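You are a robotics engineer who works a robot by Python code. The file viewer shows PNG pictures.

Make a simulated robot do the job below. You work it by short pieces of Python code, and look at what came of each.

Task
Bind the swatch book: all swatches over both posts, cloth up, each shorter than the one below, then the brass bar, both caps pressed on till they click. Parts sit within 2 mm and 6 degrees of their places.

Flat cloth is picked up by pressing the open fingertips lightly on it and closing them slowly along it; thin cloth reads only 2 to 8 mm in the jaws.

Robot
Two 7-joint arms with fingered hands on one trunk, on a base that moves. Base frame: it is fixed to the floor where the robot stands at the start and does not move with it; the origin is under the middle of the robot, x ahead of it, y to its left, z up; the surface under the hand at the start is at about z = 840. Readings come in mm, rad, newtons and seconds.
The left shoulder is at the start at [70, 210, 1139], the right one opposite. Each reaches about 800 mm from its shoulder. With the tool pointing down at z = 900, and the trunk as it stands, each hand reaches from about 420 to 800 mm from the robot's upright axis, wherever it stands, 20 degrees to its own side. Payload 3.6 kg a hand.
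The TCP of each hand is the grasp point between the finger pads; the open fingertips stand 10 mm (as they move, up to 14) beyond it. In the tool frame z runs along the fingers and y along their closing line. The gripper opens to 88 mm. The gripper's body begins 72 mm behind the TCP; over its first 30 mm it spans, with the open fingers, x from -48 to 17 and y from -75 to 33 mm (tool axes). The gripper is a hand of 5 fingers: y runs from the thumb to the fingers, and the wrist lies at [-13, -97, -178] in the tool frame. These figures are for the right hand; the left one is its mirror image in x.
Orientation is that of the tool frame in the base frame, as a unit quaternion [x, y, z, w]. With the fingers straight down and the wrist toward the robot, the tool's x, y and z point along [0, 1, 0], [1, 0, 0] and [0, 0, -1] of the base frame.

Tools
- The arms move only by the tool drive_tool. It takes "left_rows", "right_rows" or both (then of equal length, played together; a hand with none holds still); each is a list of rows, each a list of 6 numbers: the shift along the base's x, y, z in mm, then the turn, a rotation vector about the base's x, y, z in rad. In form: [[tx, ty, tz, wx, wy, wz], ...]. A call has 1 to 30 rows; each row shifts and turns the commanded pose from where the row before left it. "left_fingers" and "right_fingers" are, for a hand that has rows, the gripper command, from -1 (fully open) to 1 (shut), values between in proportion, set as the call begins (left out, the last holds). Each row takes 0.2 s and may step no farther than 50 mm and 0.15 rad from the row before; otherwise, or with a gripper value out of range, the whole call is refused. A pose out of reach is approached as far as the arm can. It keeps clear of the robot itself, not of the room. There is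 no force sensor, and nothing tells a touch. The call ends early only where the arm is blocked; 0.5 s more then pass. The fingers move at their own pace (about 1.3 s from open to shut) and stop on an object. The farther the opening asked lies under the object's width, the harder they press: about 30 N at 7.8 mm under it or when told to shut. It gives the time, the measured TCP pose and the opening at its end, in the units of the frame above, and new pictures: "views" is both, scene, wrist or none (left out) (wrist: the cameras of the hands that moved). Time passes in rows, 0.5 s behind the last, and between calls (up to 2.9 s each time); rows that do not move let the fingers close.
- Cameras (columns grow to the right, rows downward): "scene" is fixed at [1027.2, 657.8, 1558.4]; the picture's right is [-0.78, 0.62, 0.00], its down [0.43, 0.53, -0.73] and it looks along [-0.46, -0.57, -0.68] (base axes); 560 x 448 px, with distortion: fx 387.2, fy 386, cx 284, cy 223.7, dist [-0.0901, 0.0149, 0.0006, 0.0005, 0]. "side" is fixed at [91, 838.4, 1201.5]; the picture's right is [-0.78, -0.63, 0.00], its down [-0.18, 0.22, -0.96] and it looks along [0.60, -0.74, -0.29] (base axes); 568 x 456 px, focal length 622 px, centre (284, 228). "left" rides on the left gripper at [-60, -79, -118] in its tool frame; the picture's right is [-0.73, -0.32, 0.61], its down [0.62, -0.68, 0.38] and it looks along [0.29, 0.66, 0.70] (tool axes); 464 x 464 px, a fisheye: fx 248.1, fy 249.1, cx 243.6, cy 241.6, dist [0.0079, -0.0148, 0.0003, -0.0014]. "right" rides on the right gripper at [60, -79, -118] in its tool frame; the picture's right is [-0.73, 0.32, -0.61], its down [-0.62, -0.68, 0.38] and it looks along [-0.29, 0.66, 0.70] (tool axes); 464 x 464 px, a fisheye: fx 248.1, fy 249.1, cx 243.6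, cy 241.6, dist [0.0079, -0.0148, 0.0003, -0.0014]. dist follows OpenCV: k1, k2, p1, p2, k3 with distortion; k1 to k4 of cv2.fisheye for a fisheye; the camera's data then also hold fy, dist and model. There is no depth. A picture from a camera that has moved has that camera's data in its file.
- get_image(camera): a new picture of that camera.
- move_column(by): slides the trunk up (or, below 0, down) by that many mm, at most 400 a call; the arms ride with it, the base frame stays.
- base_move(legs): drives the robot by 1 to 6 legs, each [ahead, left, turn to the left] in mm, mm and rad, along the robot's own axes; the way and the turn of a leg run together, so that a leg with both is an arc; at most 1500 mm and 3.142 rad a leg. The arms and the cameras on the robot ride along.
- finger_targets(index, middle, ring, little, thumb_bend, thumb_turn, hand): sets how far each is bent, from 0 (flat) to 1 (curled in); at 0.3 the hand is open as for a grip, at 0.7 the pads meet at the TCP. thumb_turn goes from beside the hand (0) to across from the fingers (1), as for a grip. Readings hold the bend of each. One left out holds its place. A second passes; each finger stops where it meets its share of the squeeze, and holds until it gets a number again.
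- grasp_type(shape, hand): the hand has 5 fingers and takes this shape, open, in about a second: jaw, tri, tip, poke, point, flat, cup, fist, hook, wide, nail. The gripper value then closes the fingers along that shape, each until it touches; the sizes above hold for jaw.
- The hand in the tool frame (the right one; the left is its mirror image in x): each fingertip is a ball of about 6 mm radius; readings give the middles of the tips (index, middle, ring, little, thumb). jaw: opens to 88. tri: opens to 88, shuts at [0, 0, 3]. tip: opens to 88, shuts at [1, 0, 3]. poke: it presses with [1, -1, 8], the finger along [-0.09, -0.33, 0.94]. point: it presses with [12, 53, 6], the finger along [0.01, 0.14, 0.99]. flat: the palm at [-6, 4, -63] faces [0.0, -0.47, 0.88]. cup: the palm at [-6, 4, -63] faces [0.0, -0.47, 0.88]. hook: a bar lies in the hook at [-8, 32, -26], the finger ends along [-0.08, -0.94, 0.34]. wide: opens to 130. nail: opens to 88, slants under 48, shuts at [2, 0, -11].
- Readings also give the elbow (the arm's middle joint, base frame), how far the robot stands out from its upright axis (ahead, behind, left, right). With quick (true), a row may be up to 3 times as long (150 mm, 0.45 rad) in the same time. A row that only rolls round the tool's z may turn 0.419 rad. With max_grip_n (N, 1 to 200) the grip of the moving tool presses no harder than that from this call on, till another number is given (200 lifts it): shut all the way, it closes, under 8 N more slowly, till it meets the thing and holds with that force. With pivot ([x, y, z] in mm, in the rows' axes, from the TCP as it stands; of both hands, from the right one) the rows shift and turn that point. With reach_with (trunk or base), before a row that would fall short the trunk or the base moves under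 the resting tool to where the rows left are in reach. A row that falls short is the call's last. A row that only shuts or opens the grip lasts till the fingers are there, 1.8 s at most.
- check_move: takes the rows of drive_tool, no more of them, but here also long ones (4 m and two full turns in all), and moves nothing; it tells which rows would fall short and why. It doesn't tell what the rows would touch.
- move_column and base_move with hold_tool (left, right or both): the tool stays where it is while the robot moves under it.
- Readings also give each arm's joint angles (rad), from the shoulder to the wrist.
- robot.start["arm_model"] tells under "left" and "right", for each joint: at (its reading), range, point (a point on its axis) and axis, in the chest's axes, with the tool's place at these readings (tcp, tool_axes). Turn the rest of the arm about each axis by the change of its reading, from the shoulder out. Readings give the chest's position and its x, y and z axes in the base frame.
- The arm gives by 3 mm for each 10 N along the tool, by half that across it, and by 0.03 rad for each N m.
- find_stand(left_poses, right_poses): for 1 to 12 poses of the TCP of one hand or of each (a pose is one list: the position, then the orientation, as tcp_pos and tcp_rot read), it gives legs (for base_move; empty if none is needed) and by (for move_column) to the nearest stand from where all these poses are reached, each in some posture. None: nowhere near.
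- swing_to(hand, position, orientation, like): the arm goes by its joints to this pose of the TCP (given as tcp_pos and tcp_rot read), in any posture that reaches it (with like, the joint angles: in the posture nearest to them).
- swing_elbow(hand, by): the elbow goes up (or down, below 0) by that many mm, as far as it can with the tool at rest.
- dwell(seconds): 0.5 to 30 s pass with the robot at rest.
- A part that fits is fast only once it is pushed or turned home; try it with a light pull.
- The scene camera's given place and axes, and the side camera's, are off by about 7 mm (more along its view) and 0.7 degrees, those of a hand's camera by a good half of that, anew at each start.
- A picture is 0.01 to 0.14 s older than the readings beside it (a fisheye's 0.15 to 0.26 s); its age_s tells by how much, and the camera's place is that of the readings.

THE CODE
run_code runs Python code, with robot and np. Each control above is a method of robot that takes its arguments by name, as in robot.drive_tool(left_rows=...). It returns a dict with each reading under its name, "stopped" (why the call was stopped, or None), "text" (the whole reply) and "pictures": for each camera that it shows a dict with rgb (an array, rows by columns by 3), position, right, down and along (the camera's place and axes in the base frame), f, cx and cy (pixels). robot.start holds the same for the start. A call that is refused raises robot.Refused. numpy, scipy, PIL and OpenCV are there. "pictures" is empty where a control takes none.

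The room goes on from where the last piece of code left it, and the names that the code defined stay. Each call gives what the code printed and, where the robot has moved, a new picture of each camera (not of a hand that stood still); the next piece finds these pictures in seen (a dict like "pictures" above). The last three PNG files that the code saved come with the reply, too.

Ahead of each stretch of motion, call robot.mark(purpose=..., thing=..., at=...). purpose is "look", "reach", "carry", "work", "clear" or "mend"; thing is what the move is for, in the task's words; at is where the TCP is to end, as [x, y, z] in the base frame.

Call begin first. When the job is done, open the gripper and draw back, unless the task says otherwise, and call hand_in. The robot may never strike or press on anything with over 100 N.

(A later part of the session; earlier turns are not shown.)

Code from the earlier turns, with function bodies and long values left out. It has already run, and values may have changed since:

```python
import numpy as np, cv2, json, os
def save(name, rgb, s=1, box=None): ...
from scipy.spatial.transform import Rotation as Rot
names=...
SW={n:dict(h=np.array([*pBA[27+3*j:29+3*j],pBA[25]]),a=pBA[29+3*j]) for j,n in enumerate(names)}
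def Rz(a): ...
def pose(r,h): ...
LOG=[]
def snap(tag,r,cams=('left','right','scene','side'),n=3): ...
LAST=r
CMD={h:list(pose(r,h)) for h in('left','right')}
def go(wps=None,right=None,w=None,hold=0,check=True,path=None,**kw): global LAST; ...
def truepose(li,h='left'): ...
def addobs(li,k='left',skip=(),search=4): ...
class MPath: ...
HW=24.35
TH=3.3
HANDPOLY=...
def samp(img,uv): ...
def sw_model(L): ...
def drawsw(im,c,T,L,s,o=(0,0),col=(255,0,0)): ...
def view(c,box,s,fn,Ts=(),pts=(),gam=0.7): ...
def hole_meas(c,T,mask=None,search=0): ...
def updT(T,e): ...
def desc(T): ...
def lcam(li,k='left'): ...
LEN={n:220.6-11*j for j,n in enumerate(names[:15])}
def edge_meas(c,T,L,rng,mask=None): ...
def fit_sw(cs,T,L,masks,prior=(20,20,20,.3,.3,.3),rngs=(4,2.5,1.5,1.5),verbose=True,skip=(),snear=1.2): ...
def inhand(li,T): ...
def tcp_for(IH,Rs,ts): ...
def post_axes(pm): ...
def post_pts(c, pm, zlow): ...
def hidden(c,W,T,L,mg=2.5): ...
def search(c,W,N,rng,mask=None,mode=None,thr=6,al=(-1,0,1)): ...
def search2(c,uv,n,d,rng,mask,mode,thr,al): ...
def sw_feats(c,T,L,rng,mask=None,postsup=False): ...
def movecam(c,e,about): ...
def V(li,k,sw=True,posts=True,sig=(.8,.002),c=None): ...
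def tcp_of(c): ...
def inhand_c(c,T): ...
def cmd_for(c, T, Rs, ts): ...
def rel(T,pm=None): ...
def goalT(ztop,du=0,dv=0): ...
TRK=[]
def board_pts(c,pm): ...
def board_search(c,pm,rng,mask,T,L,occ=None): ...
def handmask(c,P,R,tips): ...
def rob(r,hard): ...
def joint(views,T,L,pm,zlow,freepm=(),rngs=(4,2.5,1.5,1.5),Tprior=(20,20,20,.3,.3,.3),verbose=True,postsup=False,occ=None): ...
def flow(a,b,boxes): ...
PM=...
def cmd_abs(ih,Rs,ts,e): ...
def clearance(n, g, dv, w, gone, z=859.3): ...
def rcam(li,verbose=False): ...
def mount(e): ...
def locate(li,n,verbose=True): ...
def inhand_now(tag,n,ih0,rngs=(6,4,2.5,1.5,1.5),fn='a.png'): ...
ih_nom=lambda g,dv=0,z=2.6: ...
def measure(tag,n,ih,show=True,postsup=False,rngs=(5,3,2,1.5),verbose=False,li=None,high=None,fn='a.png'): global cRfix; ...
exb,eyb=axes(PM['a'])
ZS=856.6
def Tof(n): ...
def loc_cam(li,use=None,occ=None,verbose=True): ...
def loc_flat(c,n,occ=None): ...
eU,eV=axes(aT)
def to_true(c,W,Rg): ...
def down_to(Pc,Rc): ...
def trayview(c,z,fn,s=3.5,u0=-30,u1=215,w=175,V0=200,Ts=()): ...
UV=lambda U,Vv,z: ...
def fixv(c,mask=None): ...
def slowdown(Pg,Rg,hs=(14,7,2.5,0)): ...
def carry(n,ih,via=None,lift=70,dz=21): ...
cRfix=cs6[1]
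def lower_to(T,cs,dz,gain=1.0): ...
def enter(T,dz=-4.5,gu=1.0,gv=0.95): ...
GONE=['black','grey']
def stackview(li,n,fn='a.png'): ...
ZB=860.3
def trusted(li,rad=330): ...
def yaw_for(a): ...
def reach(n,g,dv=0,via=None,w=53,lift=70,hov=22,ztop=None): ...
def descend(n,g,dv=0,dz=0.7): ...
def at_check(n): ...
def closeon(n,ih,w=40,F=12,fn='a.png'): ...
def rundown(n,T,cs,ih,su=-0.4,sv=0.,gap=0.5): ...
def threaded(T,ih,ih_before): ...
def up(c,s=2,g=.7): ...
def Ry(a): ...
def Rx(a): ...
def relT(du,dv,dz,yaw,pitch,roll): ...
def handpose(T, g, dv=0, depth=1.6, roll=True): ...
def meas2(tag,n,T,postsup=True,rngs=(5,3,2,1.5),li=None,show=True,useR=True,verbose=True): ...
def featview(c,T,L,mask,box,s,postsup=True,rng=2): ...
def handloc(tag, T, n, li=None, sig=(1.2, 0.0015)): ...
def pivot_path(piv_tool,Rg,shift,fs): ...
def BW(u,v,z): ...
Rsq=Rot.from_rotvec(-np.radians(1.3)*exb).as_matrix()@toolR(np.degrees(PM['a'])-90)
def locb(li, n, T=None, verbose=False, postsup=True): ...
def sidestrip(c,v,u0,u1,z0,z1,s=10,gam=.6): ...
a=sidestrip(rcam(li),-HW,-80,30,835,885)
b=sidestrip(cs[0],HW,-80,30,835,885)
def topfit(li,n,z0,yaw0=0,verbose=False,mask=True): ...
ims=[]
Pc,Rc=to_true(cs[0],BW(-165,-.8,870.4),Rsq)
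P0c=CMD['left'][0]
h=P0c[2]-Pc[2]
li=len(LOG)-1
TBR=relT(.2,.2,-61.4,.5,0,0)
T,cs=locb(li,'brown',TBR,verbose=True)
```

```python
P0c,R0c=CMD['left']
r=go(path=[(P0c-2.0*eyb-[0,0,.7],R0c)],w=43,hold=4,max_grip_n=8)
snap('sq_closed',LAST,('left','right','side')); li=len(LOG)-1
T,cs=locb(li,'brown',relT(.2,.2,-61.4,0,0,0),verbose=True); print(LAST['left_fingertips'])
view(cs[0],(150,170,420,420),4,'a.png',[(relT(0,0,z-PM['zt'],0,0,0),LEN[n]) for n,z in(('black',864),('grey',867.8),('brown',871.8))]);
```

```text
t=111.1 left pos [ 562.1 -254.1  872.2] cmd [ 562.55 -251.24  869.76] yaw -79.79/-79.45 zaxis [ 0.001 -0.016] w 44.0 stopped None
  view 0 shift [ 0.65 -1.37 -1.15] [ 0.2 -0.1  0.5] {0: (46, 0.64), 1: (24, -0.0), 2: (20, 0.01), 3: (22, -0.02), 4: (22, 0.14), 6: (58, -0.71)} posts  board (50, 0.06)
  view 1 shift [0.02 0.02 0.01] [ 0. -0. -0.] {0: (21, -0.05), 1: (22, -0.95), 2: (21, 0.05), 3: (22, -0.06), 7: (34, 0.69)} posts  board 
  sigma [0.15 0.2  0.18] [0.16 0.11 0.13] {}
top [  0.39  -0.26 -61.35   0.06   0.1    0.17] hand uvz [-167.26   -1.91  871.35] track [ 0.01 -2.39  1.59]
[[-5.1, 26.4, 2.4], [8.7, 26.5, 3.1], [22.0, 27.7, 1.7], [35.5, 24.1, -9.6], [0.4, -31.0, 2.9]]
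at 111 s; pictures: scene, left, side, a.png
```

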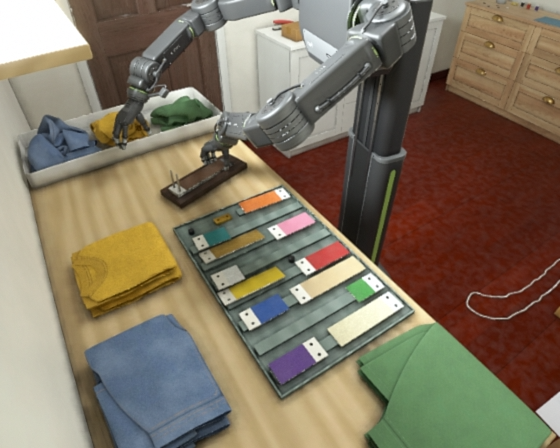

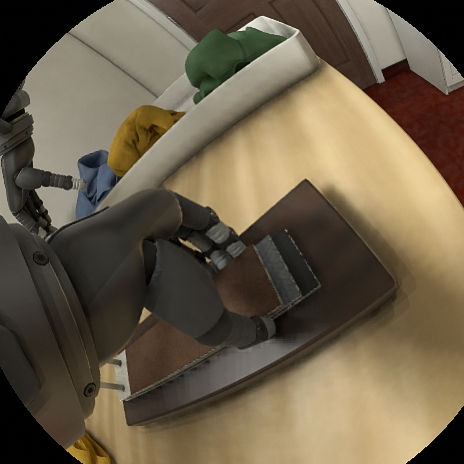

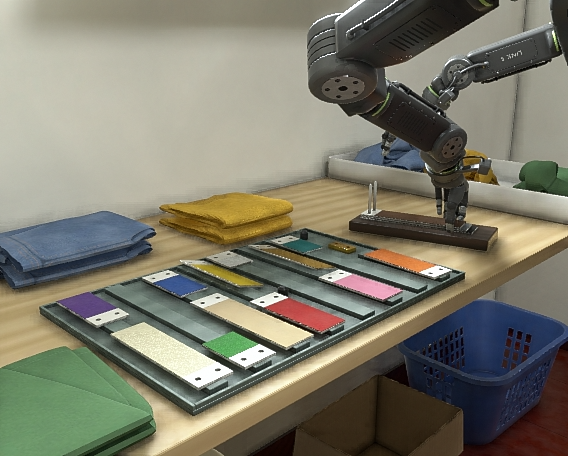

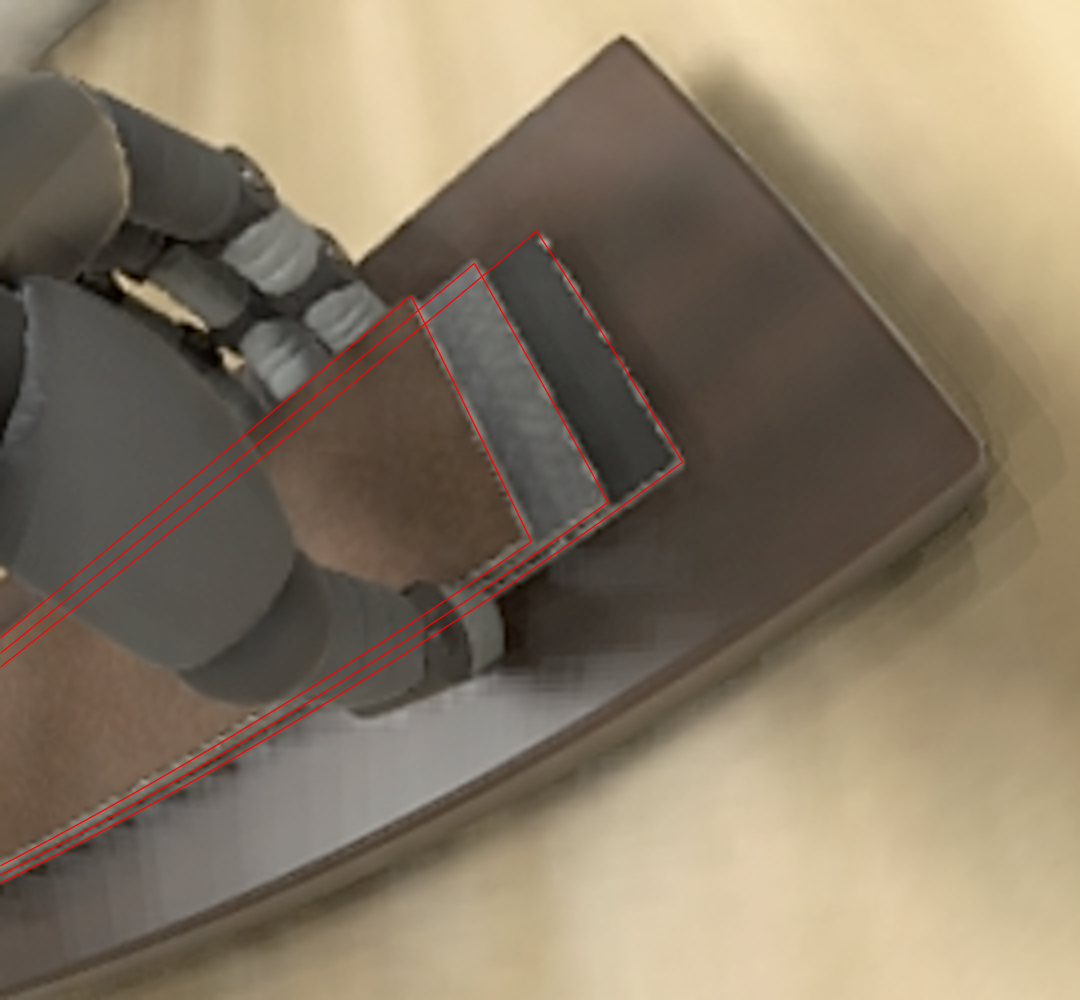

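```python
TOP={'black':864.0,'grey':867.7,'brown':871.7}
for n in names[3:15]:
    print(n,SW[n]['h'].round(1),'UV',np.round([SW[n]['h']@eU,SW[n]['h']@eV],1),round(np.degrees(SW[n]['a']),1),'L',round(LEN[n],1))
    for g in (25,32,45): print('    ',g,clearance(n,g,0,53,GONE))
li=len(LOG)-1
trayview(lcam(li,'scene'),ZS,'a.png',s=3,u0=-160,u1=250,w=300,V0=230,Ts=[(Tof(n),LEN[n]) for n in names[3:15]]);
```

```text
tan [680.2 279.2 856.6] UV [649.2 345.4] -5.7 L 187.6
     25 ([(7.1, 'red'), (20.0, 'red'), (16.4, 'yellow'), (62.5, 'blue')], 'own', 2.1, 2.1)
     32 ([(0.6, 'red'), (13.1, 'red'), (18.8, 'yellow'), (58.9, 'green')], 'own', 2.1, 2.1)
     45 ([(-2.4, 'red'), (0.8, 'red'), (14.5, 'red'), (46.0, 'green')], 'own', 2.1, 2.1)
cream [536.1 422.4 856.6] UV [491.5 473.6] 174.3 L 176.6
     25 ([(65.4, 'green'), (65.4, 'green'), (65.4, 'green'), (0.4, 'green')], 'own', 2.1, 2.1)
     32 ([(65.3, 'green'), (65.4, 'green'), (65.4, 'green'), (0.3, 'green')], 'own', 2.1, 2.1)
     45 ([(65.3, 'green'), (65.3, 'green'), (65.4, 'green'), (0.3, 'green')], 'own', 2.1, 2.1)
mustard [785.3  49.3 856.6] UV [776.5 127. ] -8.7 L 165.6
     25 ([(-6.0, 'teal'), (-6.0, 'teal'), (-6.0, 'teal'), (21.9, 'white')], 'own', 2.1, 2.1)
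     32 ([(-6.0, 'teal'), (-6.0, 'teal'), (-6.0, 'teal'), (21.7, 'white')], 'own', 2.1, 2.1)
     45 ([(-6.0, 'teal'), (-6.0, 'teal'), (-6.0, 'teal'), (21.2, 'white')], 'own', 2.1, 2.1)
yellow [813.  180.7 856.6] UV [791.  260.5] -8.2 L 154.6
     25 ([(-6.0, 'white'), (-6.0, 'white'), (-6.0, 'white'), (16.5, 'blue')], 'own', 2.1, 2.1)
     32 ([(-6.0, 'white'), (-6.0, 'white'), (-6.0, 'white'), (16.2, 'blue')], 'own', 2.1, 2.1)
     45 ([(-6.0, 'white'), (-6.0, 'white'), (-6.0, 'white'), (15.6, 'blue')], 'own', 2.1, 2.1)
orange [490.1 -30.1 856.6] UV [490.6  18.7] 174.1 L 143.6
     25 ([(66.2, 'pink'), (66.1, 'pink'), (66.0, 'pink'), (99, '')], 'own', 2.1, 2.1)
     32 ([(66.2, 'pink'), (66.1, 'pink'), (66.1, 'pink'), (99, '')], 'own', 2.1, 2.1)
     45 ([(66.3, 'pink'), (66.2, 'pink'), (66.1, 'pink'), (99, '')], 'own', 2.1, 2.1)
red [618.2 224.6 856.6] UV [592.8 284.9] -5.6 L 132.6
     25 ([(45.6, 'cap2'), (32.5, 'cap2'), (18.1, 'cap2'), (-2.4, 'tan')], 'own', 2.1, 2.1)
     32 ([(52.6, 'cap2'), (39.5, 'cap2'), (25.1, 'cap2'), (-2.4, 'tan')], 'own', 2.1, 2.1)
     45 ([(62.6, 'tan'), (52.4, 'cap2'), (38.1, 'cap2'), (-2.4, 'tan')], 'own', 2.1, 2.1)
pink [599.3  88.6 856.6] UV [587.6 147.7] -5.6 L 121.6
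     25 ([(60.2, 'mustard'), (47.0, 'mustard'), (32.7, 'mustard'), (61.6, 'mustard')], 'own', 2.1, 2.1)
     32 ([(66.3, 'orange'), (54.0, 'mustard'), (39.6, 'mustard'), (68.2, 'mustard')], 'own', 2.1, 2.1)
     45 ([(66.2, 'orange'), (66.3, 'orange'), (52.6, 'mustard'), (74.3, 'red')], 'own', 2.1, 2.1)
purple [745.7 402.1 856.6] UV [702.  474.2] 174.7 L 110.6
     25 ([(72.1, 'cream'), (59.0, 'cream'), (44.7, 'cream'), (67.9, 'cream')], 'own', 2.1, 2.1)
     32 ([(79.0, 'cream'), (65.9, 'cream'), (51.6, 'cream'), (70.7, 'blue')], 'own', 2.1, 2.1)
     45 ([(92.0, 'cream'), (78.9, 'cream'), (64.5, 'cream'), (70.8, 'blue')], 'own', 2.1, 2.1)
blue [806.8 262.1 856.6] UV [776.7 340.9] -5.6 L 99.6
     25 ([(15.5, 'yellow'), (16.2, 'yellow'), (16.8, 'yellow'), (70.8, 'purple')], 'own', 2.1, 2.1)
     32 ([(15.2, 'yellow'), (15.8, 'yellow'), (16.5, 'yellow'), (70.8, 'purple')], 'own', 2.1, 2.1)
     45 ([(14.6, 'yellow'), (15.2, 'yellow'), (15.9, 'yellow'), (62.3, 'tan')], 'own', 2.1, 2.1)
teal [775.   -3.  856.6] UV [771.5  74. ] -9.2 L 88.6
     25 ([(28.3, 'cap1'), (17.8, 'cap1'), (9.5, 'cap1'), (-6.0, 'mustard')], 'own', 2.1, 2.1)
     32 ([(34.5, 'cap1'), (23.2, 'cap1'), (12.9, 'cap1'), (-6.0, 'mustard')], 'own', 2.1, 2.1)
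     45 ([(46.4, 'cap1'), (34.3, 'cap1'), (22.0, 'cap1'), (-6.0, 'mustard')], 'own', 2.1, 2.1)
green [527.8 359.7 856.6] UV [489.4 410.3] 174.5 L 77.6
     25 ([(0.4, 'cream'), (0.4, 'cream'), (0.4, 'cream'), (2.3, 'tan')], 'own', 2.1, 2.1)
     32 ([(0.3, 'cream'), (0.4, 'cream'), (0.4, 'cream'), (2.3, 'tan')], 'own', 2.1, 2.1)
     45 ([(0.3, 'cream'), (0.3, 'cream'), (0.4, 'cream'), (2.3, 'tan')], 'own', 2.1, 2.1)
white [800.2 133.7 856.6] UV [783.  212.5] -6.7 L 66.6
     25 ([(21.9, 'mustard'), (22.3, 'mustard'), (22.8, 'mustard'), (-6.0, 'yellow')], 'own', 2.1, 2.1)
     32 ([(21.6, 'mustard'), (22.1, 'mustard'), (22.6, 'mustard'), (-6.0, 'yellow')], 'own', 2.1, 2.1)
     45 ([(21.2, 'mustard'), (21.6, 'mustard'), (22.1, 'mustard'), (-6.0, 'yellow')], 'own', 2.1, 2.1)
Traceback (most recent call last):
  File "code89", line 6, in <module>
    trayview(lcam(li,'scene'),ZS,'a.png',s=3,u0=-160,u1=250,w=300,V0=230,Ts=[(Tof(n),LEN[n]) for n in names[3:15]]);
             ~~~~^^^^^^^^^^^^
  File "code22", line 80, in lcam
    def lcam(li,k='left'): return pert(Cam(LOG[li][2][k]),EC[k])
                                           ~~~~~~~~~~^^^
KeyError: 'scene'
at 111 s; pictures: none, as the robot has not moved
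```

```python
n='tan'; g=25
r=reach(n,g,w=53,lift=75)
li=len(LOG)-1; c=loc_cam(li,use=trusted(li)); T,e=loc_flat(c,n); print(desc(T),e.round(2),'track',(tcp_of(c)[0]-CMD['left'][0]).round(2))
view(c,(100,40,464,464),2.8,'a.png',[(T,LEN[n])]+[(Tof(m),LEN[m]) for m in('red','green','blue','cream')]);
T_,c_=topfit(li,'brown',872,0,True); print('brown top',T_[1][2],rel(T_).round(2))
trayview(lcam(li,'scene'),ZS,'b.png',s=2.5,u0=-160,u1=250,w=300,V0=230,Ts=[(Tof(m),LEN[m]) for m in names[3:15]]);
```

```text
t=116.0 left pos [655.7 279.8 880.6] cmd [655.37 281.65 879.4 ] yaw -95.50/-95.65 zaxis [ 0.002 -0.004] w 52.9 stopped None
  cam shift [ 0.19  1.9  -1.1 ] [-1.6 -0.2 -0.7] n 585 med px 0.15
holes [680.17 279.2  856.57] yaw -5.63 pitch(head up) 0.00 roll(left up) 0.00 [-0.07  0.01  0.  ] track [0.32 0.85 0.39]
  view 0 shift [-0.12  0.33  0.23] [ 0.1 -0.   0. ] {0: (20, 0.03), 1: (21, -1.3), 2: (18, -0.02), 3: (22, 0.1), 7: (33, 0.41)} posts (93, 0.21) board 
  sigma [0.2  0.29 0.5 ] [0.11 0.11 0.25] {}
brown top 871.224506001997 [ -0.68   0.32 -62.17  -0.52   0.03   0.02]
at 116 s; pictures: scene, left, side, a.png, b.png
```

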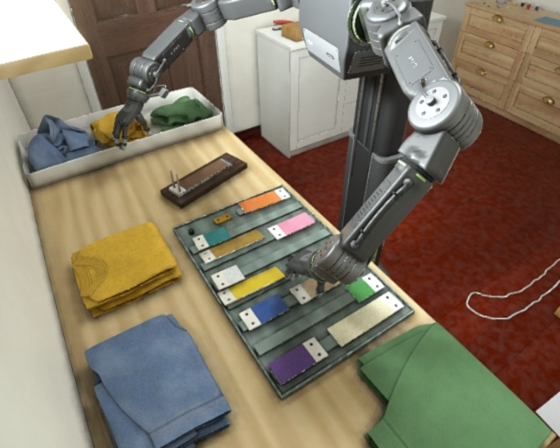

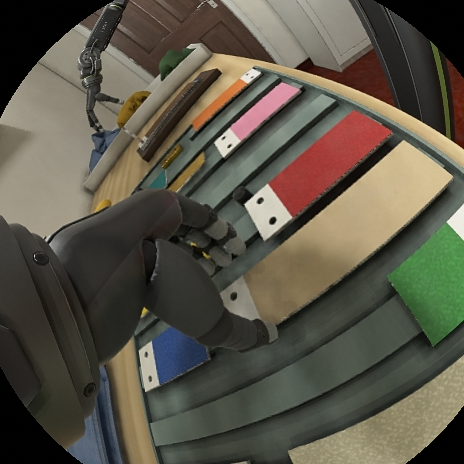

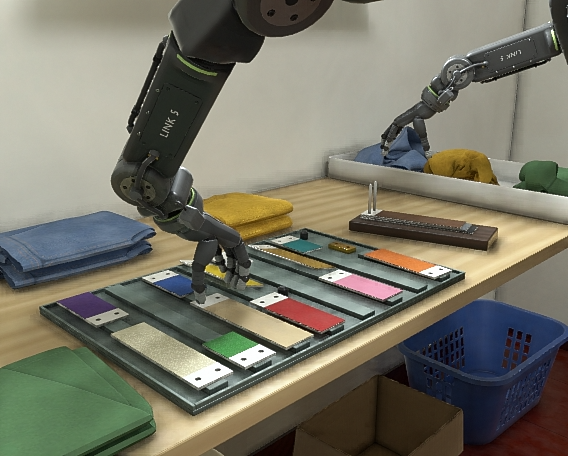

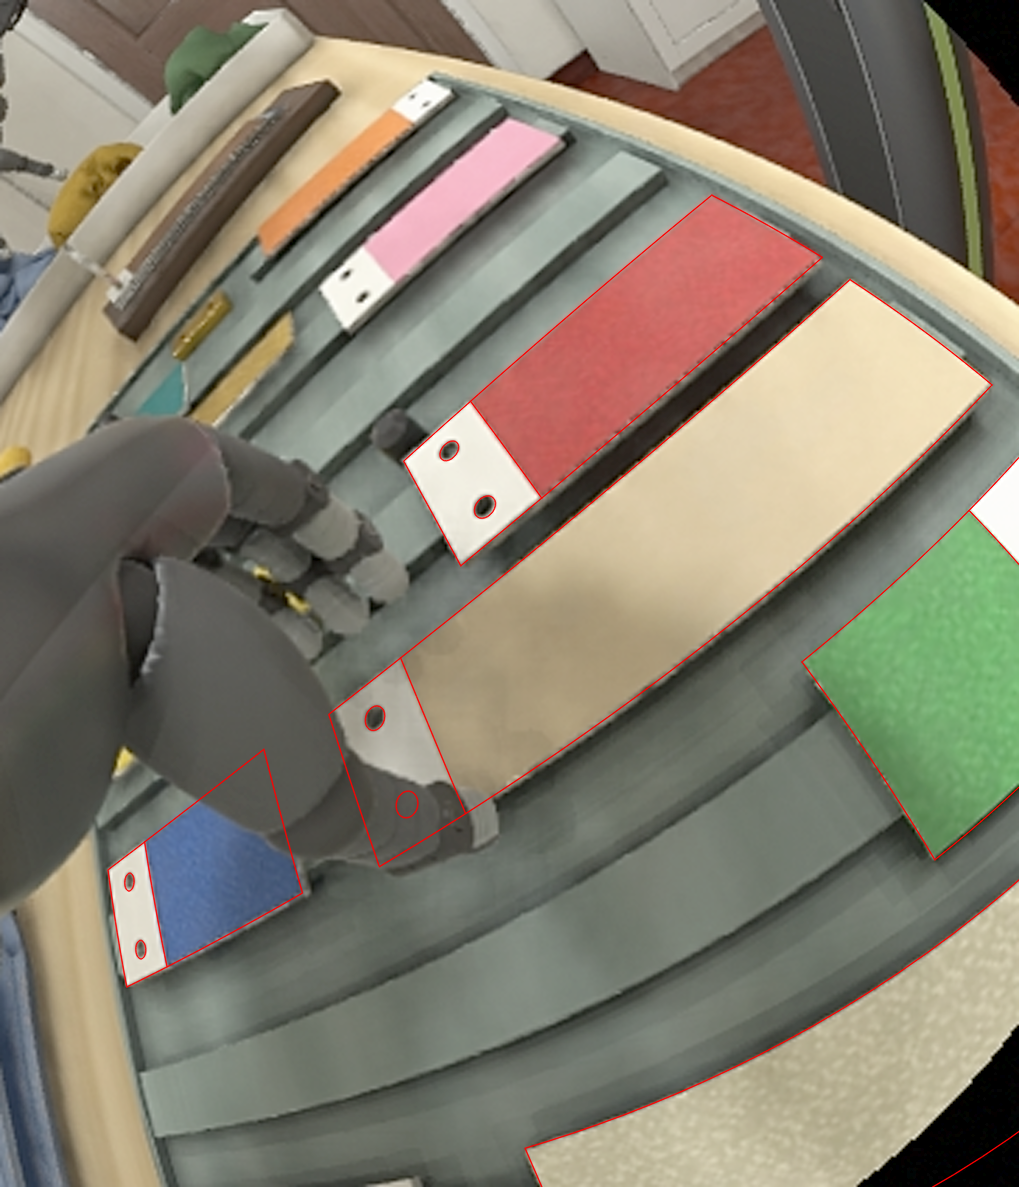

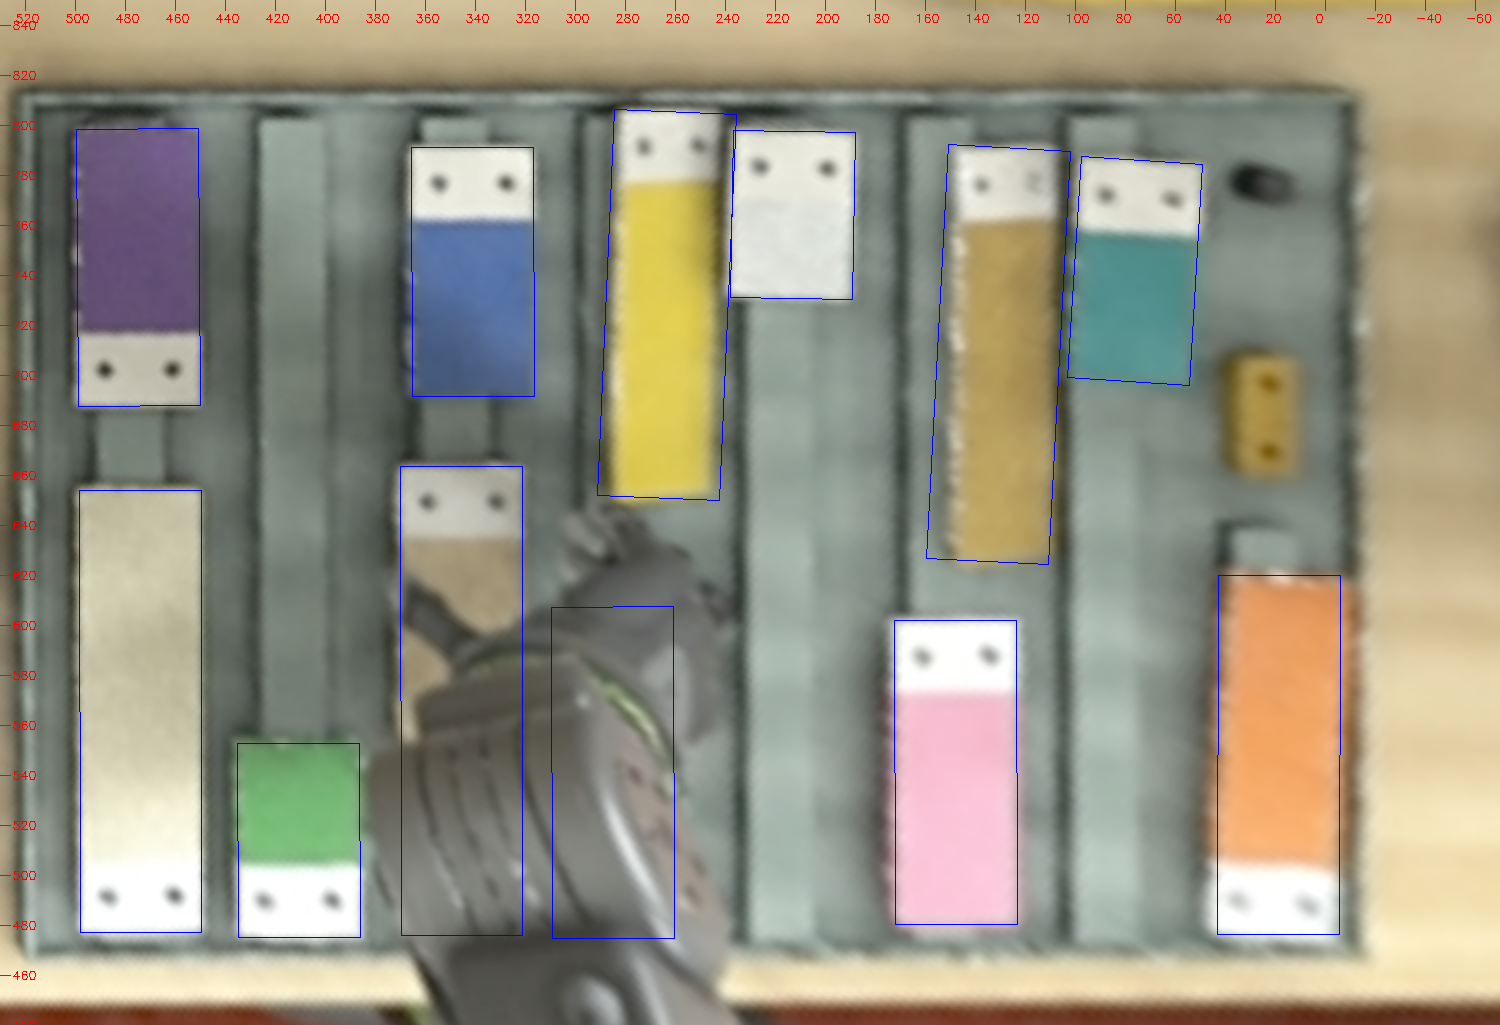

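```python
IH,dep=descend('tan',25,0,dz=2.0); print(LAST['left_fingertips'])
```

```text
cam shift [ 0.19  1.9  -1.1 ] [-1.6 -0.2 -0.7] n 585 med px 0.15
   tan holes [680.17 279.2  856.57] yaw -5.63 pitch(head up) 0.00 roll(left up) 0.00 [-0.074  0.013  0.   ] track [0.32 0.85 0.39]
t=117.3 left pos [656.8 278.1 858. ] cmd [654.97 280.81 857.58] yaw -95.50/-95.81 zaxis [-0.008  0.   ] w 52.9 stopped None
  cam shift [ 0.95  1.34 -0.2 ] [-0.9 -0.4 -1.1] n 520 med px 0.13
   at: depth 2.05 reading depth 1.43 inhand [25.17 -1.72  1.91] moved [0.03 0.09 0.  ]
[[-5.1, 31.5, 2.8], [8.5, 32.3, 3.1], [23.0, 33.2, 0.6], [35.8, 35.2, -10.0], [0.5, -32.9, 3.0]]
at 117 s; pictures: scene, left, side, a.png
```

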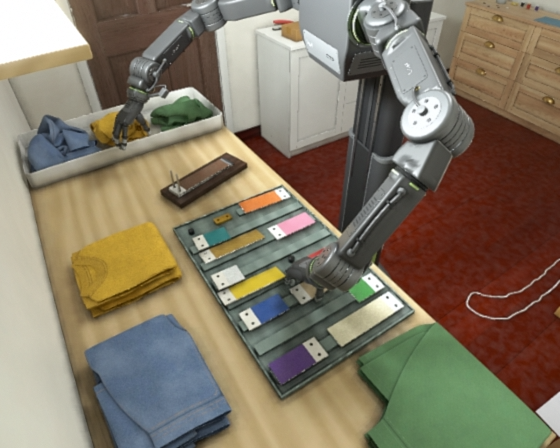

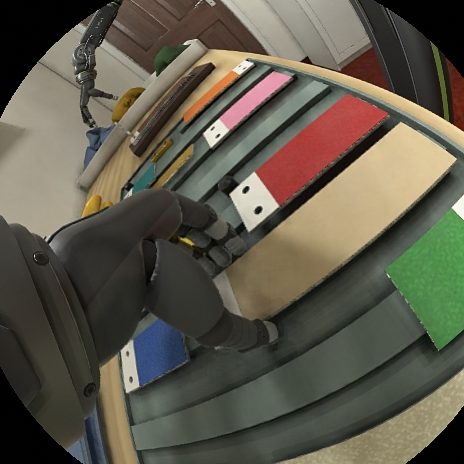

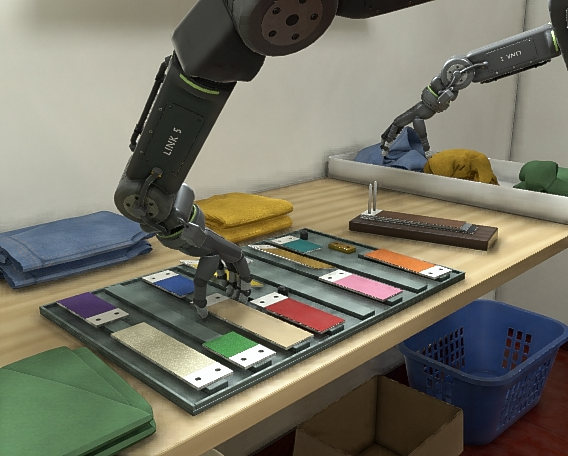

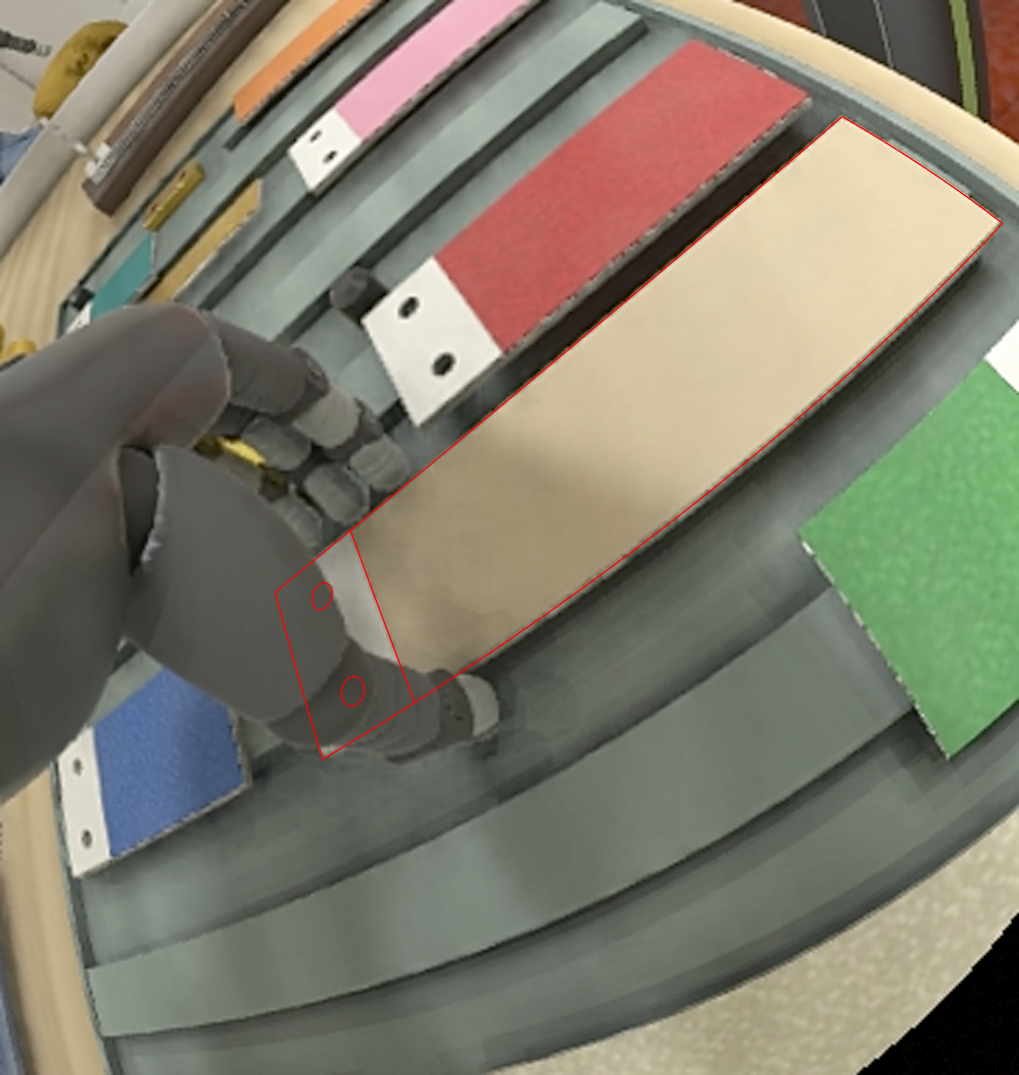

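```python
def close2(n,ih,dep,want=1.3,F=12,w=40):
    P0c,R0c=CMD['left']; d=want-dep
    d=0 if abs(d)<.35 else (d if d<0 else d+.5)
    go(path=[(P0c+[0,0,d],R0c)],w=w,hold=3 if d else 0,check=False,max_grip_n=F)
    g=ih[1][0]; return inhand_now('grip_'+n,n,(Rz(-0.01)@np.diag([1.,-1,-1]),np.array([g,-1,0.8])),rngs=(5,3,2,1.5))
IH=close2('tan',IH,dep)
```

```text
t=119.0 left pos [655.8 277.7 857.7] cmd [654.97 280.81 856.84] yaw -95.50/-95.81 zaxis [-0.006  0.002] w 41.9 stopped None
grip_tan inhand [25.06 -0.85 -0.25] yaw,pitch,roll [-1.61 -0.24 -1.09] at grip y,z [-0.15 -0.15] tips [[-5.8, 27.0, 2.9], [9.4, 26.7, 3.6], [23.4, 27.2, -0.4], [33.9, 23.2, -9.5], [0.0, -29.5, 2.5]] 41.9
at 119 s; pictures: scene, left, side, a.png
```

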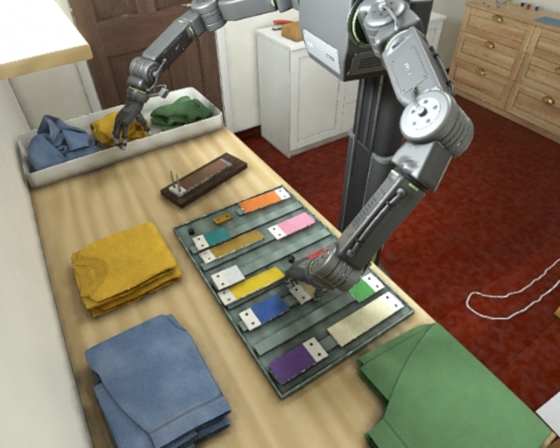

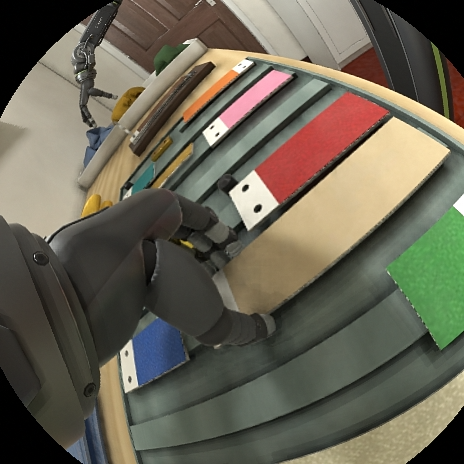

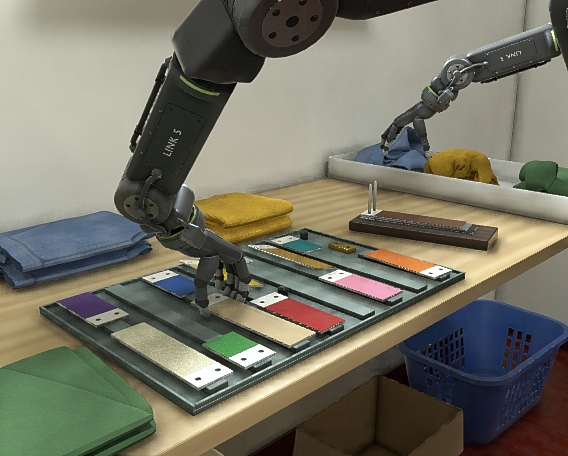

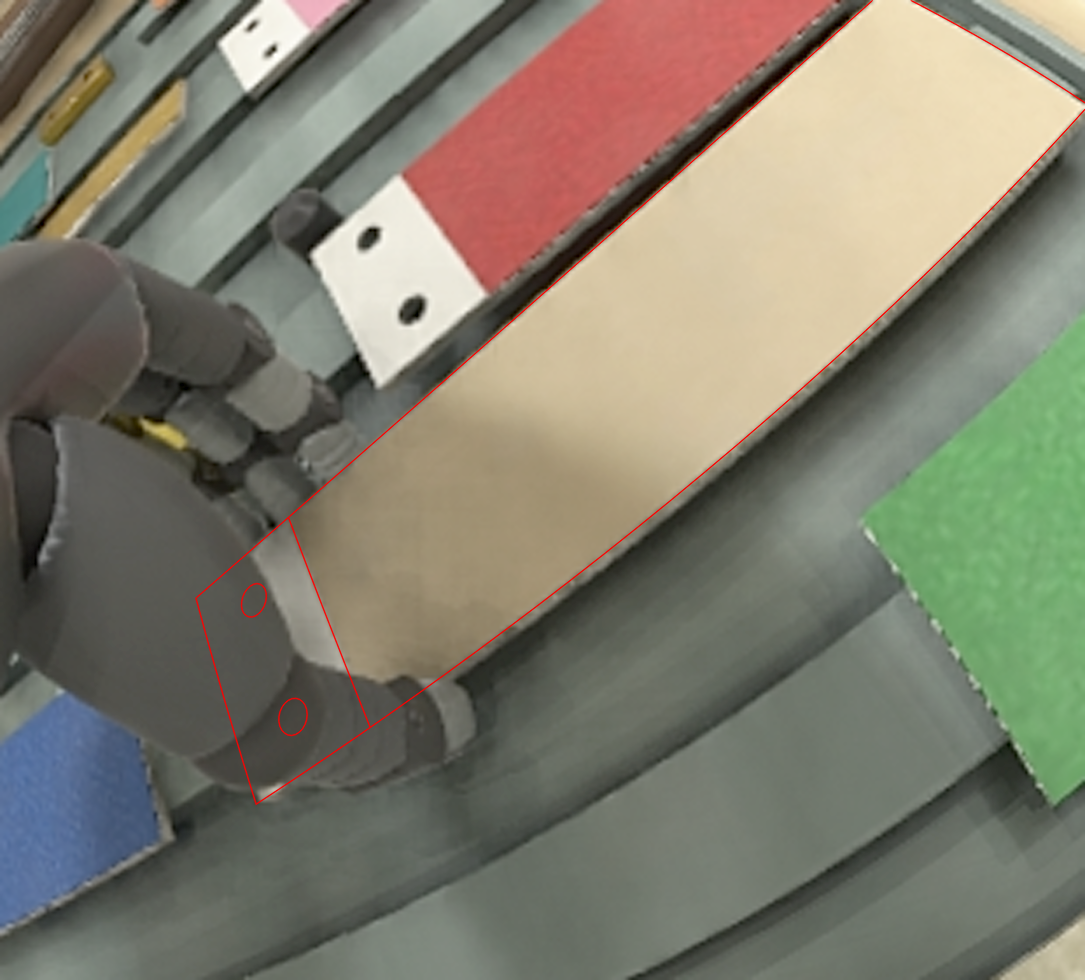

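```python
def droop(ih,deg):
    g=ih[1][0]; R=Ry(np.radians(deg)); C=ih[1]-g*ih[0][:,0]; return (R@ih[0],C+g*(R@ih[0])[:,0])
IHd=droop(IH,2.0); print(np.degrees([IHd[0][2,0]]),IHd[1])
def meas3(tag,n,ih,rngs=(5,3,2,1.5),show=True,verbose=True,li=None,postsup=True):
    global cRfix
    if li is None: snap(tag,LAST,('left','right','side')); li=len(LOG)-1
    c=lcam(li); P,R=tcp_of(c); T=(R@ih[0],P+R@ih[1])
    vl=V(li,'left',sig=None,posts=False); vl['board']=False
    T,_,_=joint([vl],T,LEN[n],PM,880,postsup=postsup,rngs=(8,5,2.5),Tprior=(.7,2,2,.1,.1,.1),verbose=False)
    vr=V(li,'right',c=rcam(li),sig=(.3,.0004),posts=True); vr['mask']=handmask(vr['c'],P,R,LOG[li][1]['left_fingertips']); vr['board']=False; vr['pmg']=3
    zl=max(TOP.values())+6
    T,cs,_=joint([V(li,'left',sig=(1.2,.0015),posts=False),vr],T,LEN[n],PM,zl,postsup=postsup,rngs=rngs,verbose=verbose)
    P,R=tcp_of(cs[0]); ih=inhand_c(cs[0],T); e=np.r_[P-CMD['left'][0],Rot.from_matrix(R@CMD['left'][1].T).as_rotvec()*1e3]; TRK.append((tag+'_'+n,CMD['left'][0].copy(),e))
    print(tag,'rel',rel(T).round(2),'| track uvz',np.round([e[:3]@exb,e[:3]@eyb,e[2]],2),e[3:].round(1),'| inhand',ih[1].round(2),np.degrees([ih[0][1,0],ih[0][2,0],ih[0][2,1]]).round(2),'at grip y,z',(ih[1]-ih[1][0]*ih[0][:,0])[1:].round(2),'w',LOG[li][1]['left_gripper_width'])
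    if show:
        tips=[A+[0,0,PM['zt']] for A in post_axes(PM)]
        a=featview(cs[0],T,LEN[n],HANDPOLY,(184,110,464,390),3); b=view(cs[1],(0,80,100,220),6,None,[(T,LEN[n])],tips)
        s=view(lcam(li,'side'),(345,160,415,244),10,None)[:,:560]
        save('a.png',np.concatenate([a,b,s],1))
    return T,cs,ih
r=carry('tan',IHd,dz=10)
T,cs,IH=meas3('high','tan',IHd)
```

```text
[-2.238] [25.04  -0.852 -1.127]
t=124.0 left pos [ 701.  -228.   943.6] cmd [ 700.42 -226.1   943.75] yaw -80.91/-81.18 zaxis [-0.038 -0.029] w 42.5 stopped None
  view 0 shift [ 1.2  -0.04 -1.62] [ 0.3 -0.2  0.4] {0: (20, 0.34), 1: (50, 0.02), 3: (11, -0.09), 4: (22, -0.04), 6: (55, -0.03)} posts  board (23, 0.05)
  view 1 shift [0.13 0.05 0.1 ] [ 0.  -0.  -0.1] {1: (4, 0.32), 7: (5, -0.48)} posts (11, 0.18) board 
  sigma [0.4  0.35 0.49] [0.2  0.26 0.2 ] {}
high rel [-0.41 -1.73  9.59 -0.6   0.38  0.19] | track uvz [ 0.31 -1.34 -0.24] [-4.9  1.4  3.3] | inhand [25.97 -0.37 -0.54] [-0.92 -2.73 -1.51] at grip y,z [0.04 0.69] w 42.5
at 124 s; pictures: scene, left, side, a.png
```

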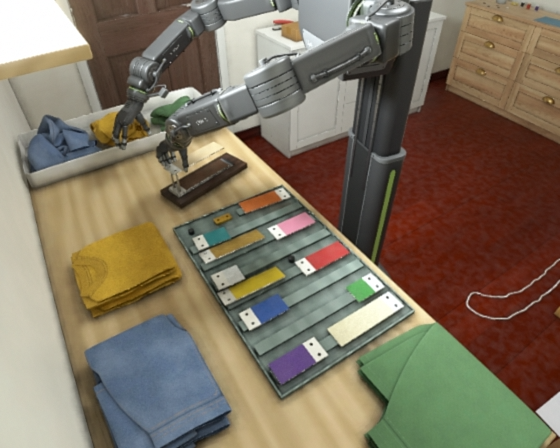

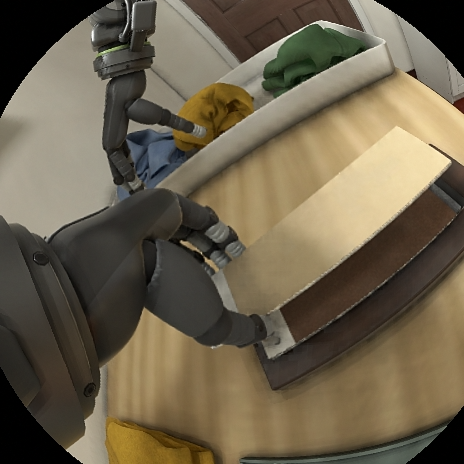

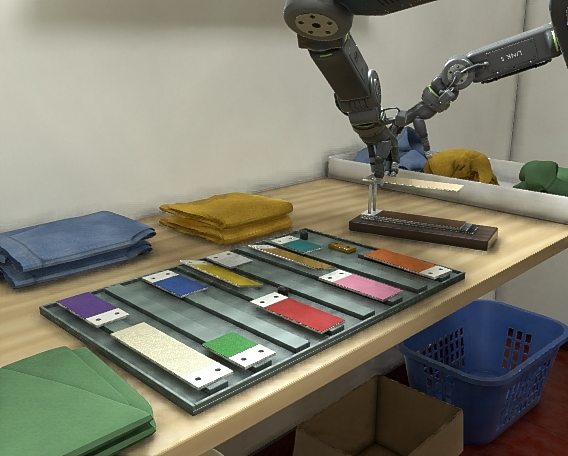

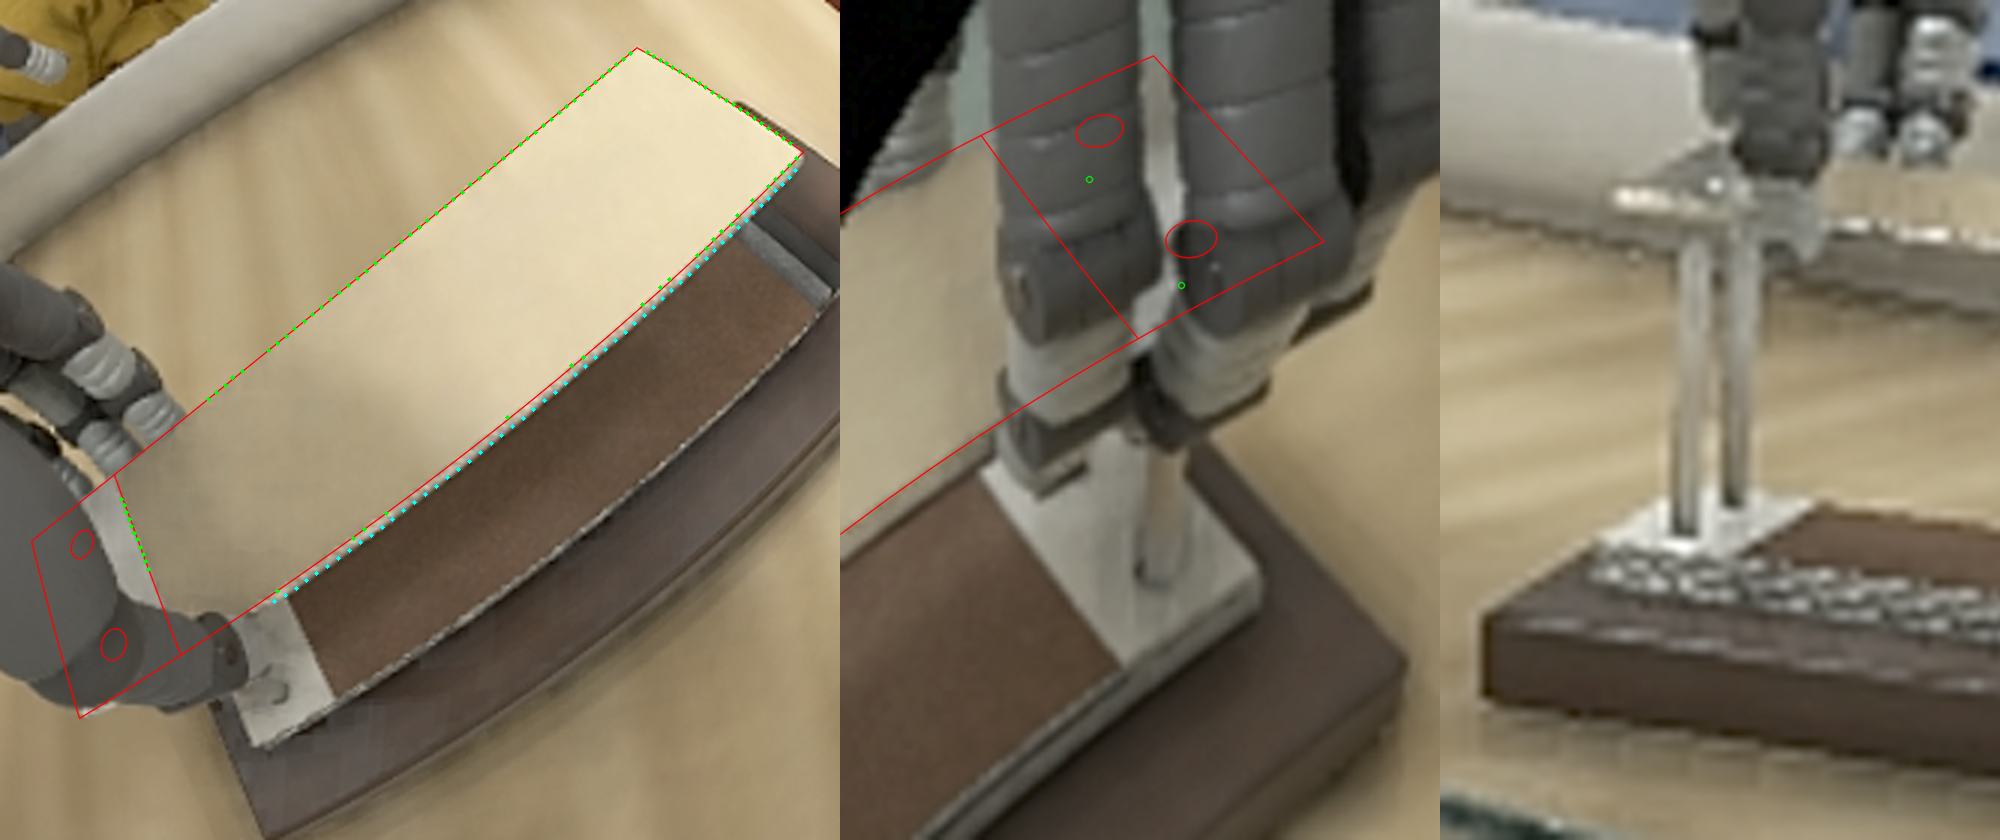

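```python
def enter2(T,cs,dz=-6,du=0.1,dv=0.,fs=(.86,.66,.46,.24,.06,0)):
    Pc,Rc=cmd_for(cs[0],T,*goalT(PM['zt']+dz,du,dv)); h=CMD['left'][0][2]-Pc[2]
    return go(path=[(Pc+[0,0,h*f],Rc) for f in fs])
r=enter2(T,cs)
T,cs,IH=meas3('in','tan',IH)
```

```text
t=125.5 left pos [ 700.2 -226.1  928.2] cmd [ 700.66 -224.58  928.33] yaw -80.45/-80.58 zaxis [-0.038 -0.029] w 42.5 stopped None
  view 0 shift [0.2  0.48 1.1 ] [-0.1  0.2  0.2] {0: (16, 0.33), 1: (50, 0.02), 3: (11, -0.03), 4: (22, -0.06), 6: (55, 0.02)} posts  board (36, 0.05)
  view 1 shift [-0.28  0.1  -0.03] [0.  0.  0.1] {1: (5, 0.48), 7: (6, -0.22)} posts (6, 0.9) board 
  sigma [0.35 0.35 0.45] [0.2  0.24 0.19] {}
in rel [-0.02  1.09 -4.47 -0.08  1.13  0.4 ] | track uvz [ 0.38 -0.42  0.49] [ 2.6 -4.8  1.7] | inhand [25.75 -0.57 -1.15] [-0.92 -3.44 -1.55] at grip y,z [-0.15  0.4 ] w 42.5
at 126 s; pictures: scene, left, side, a.png
```

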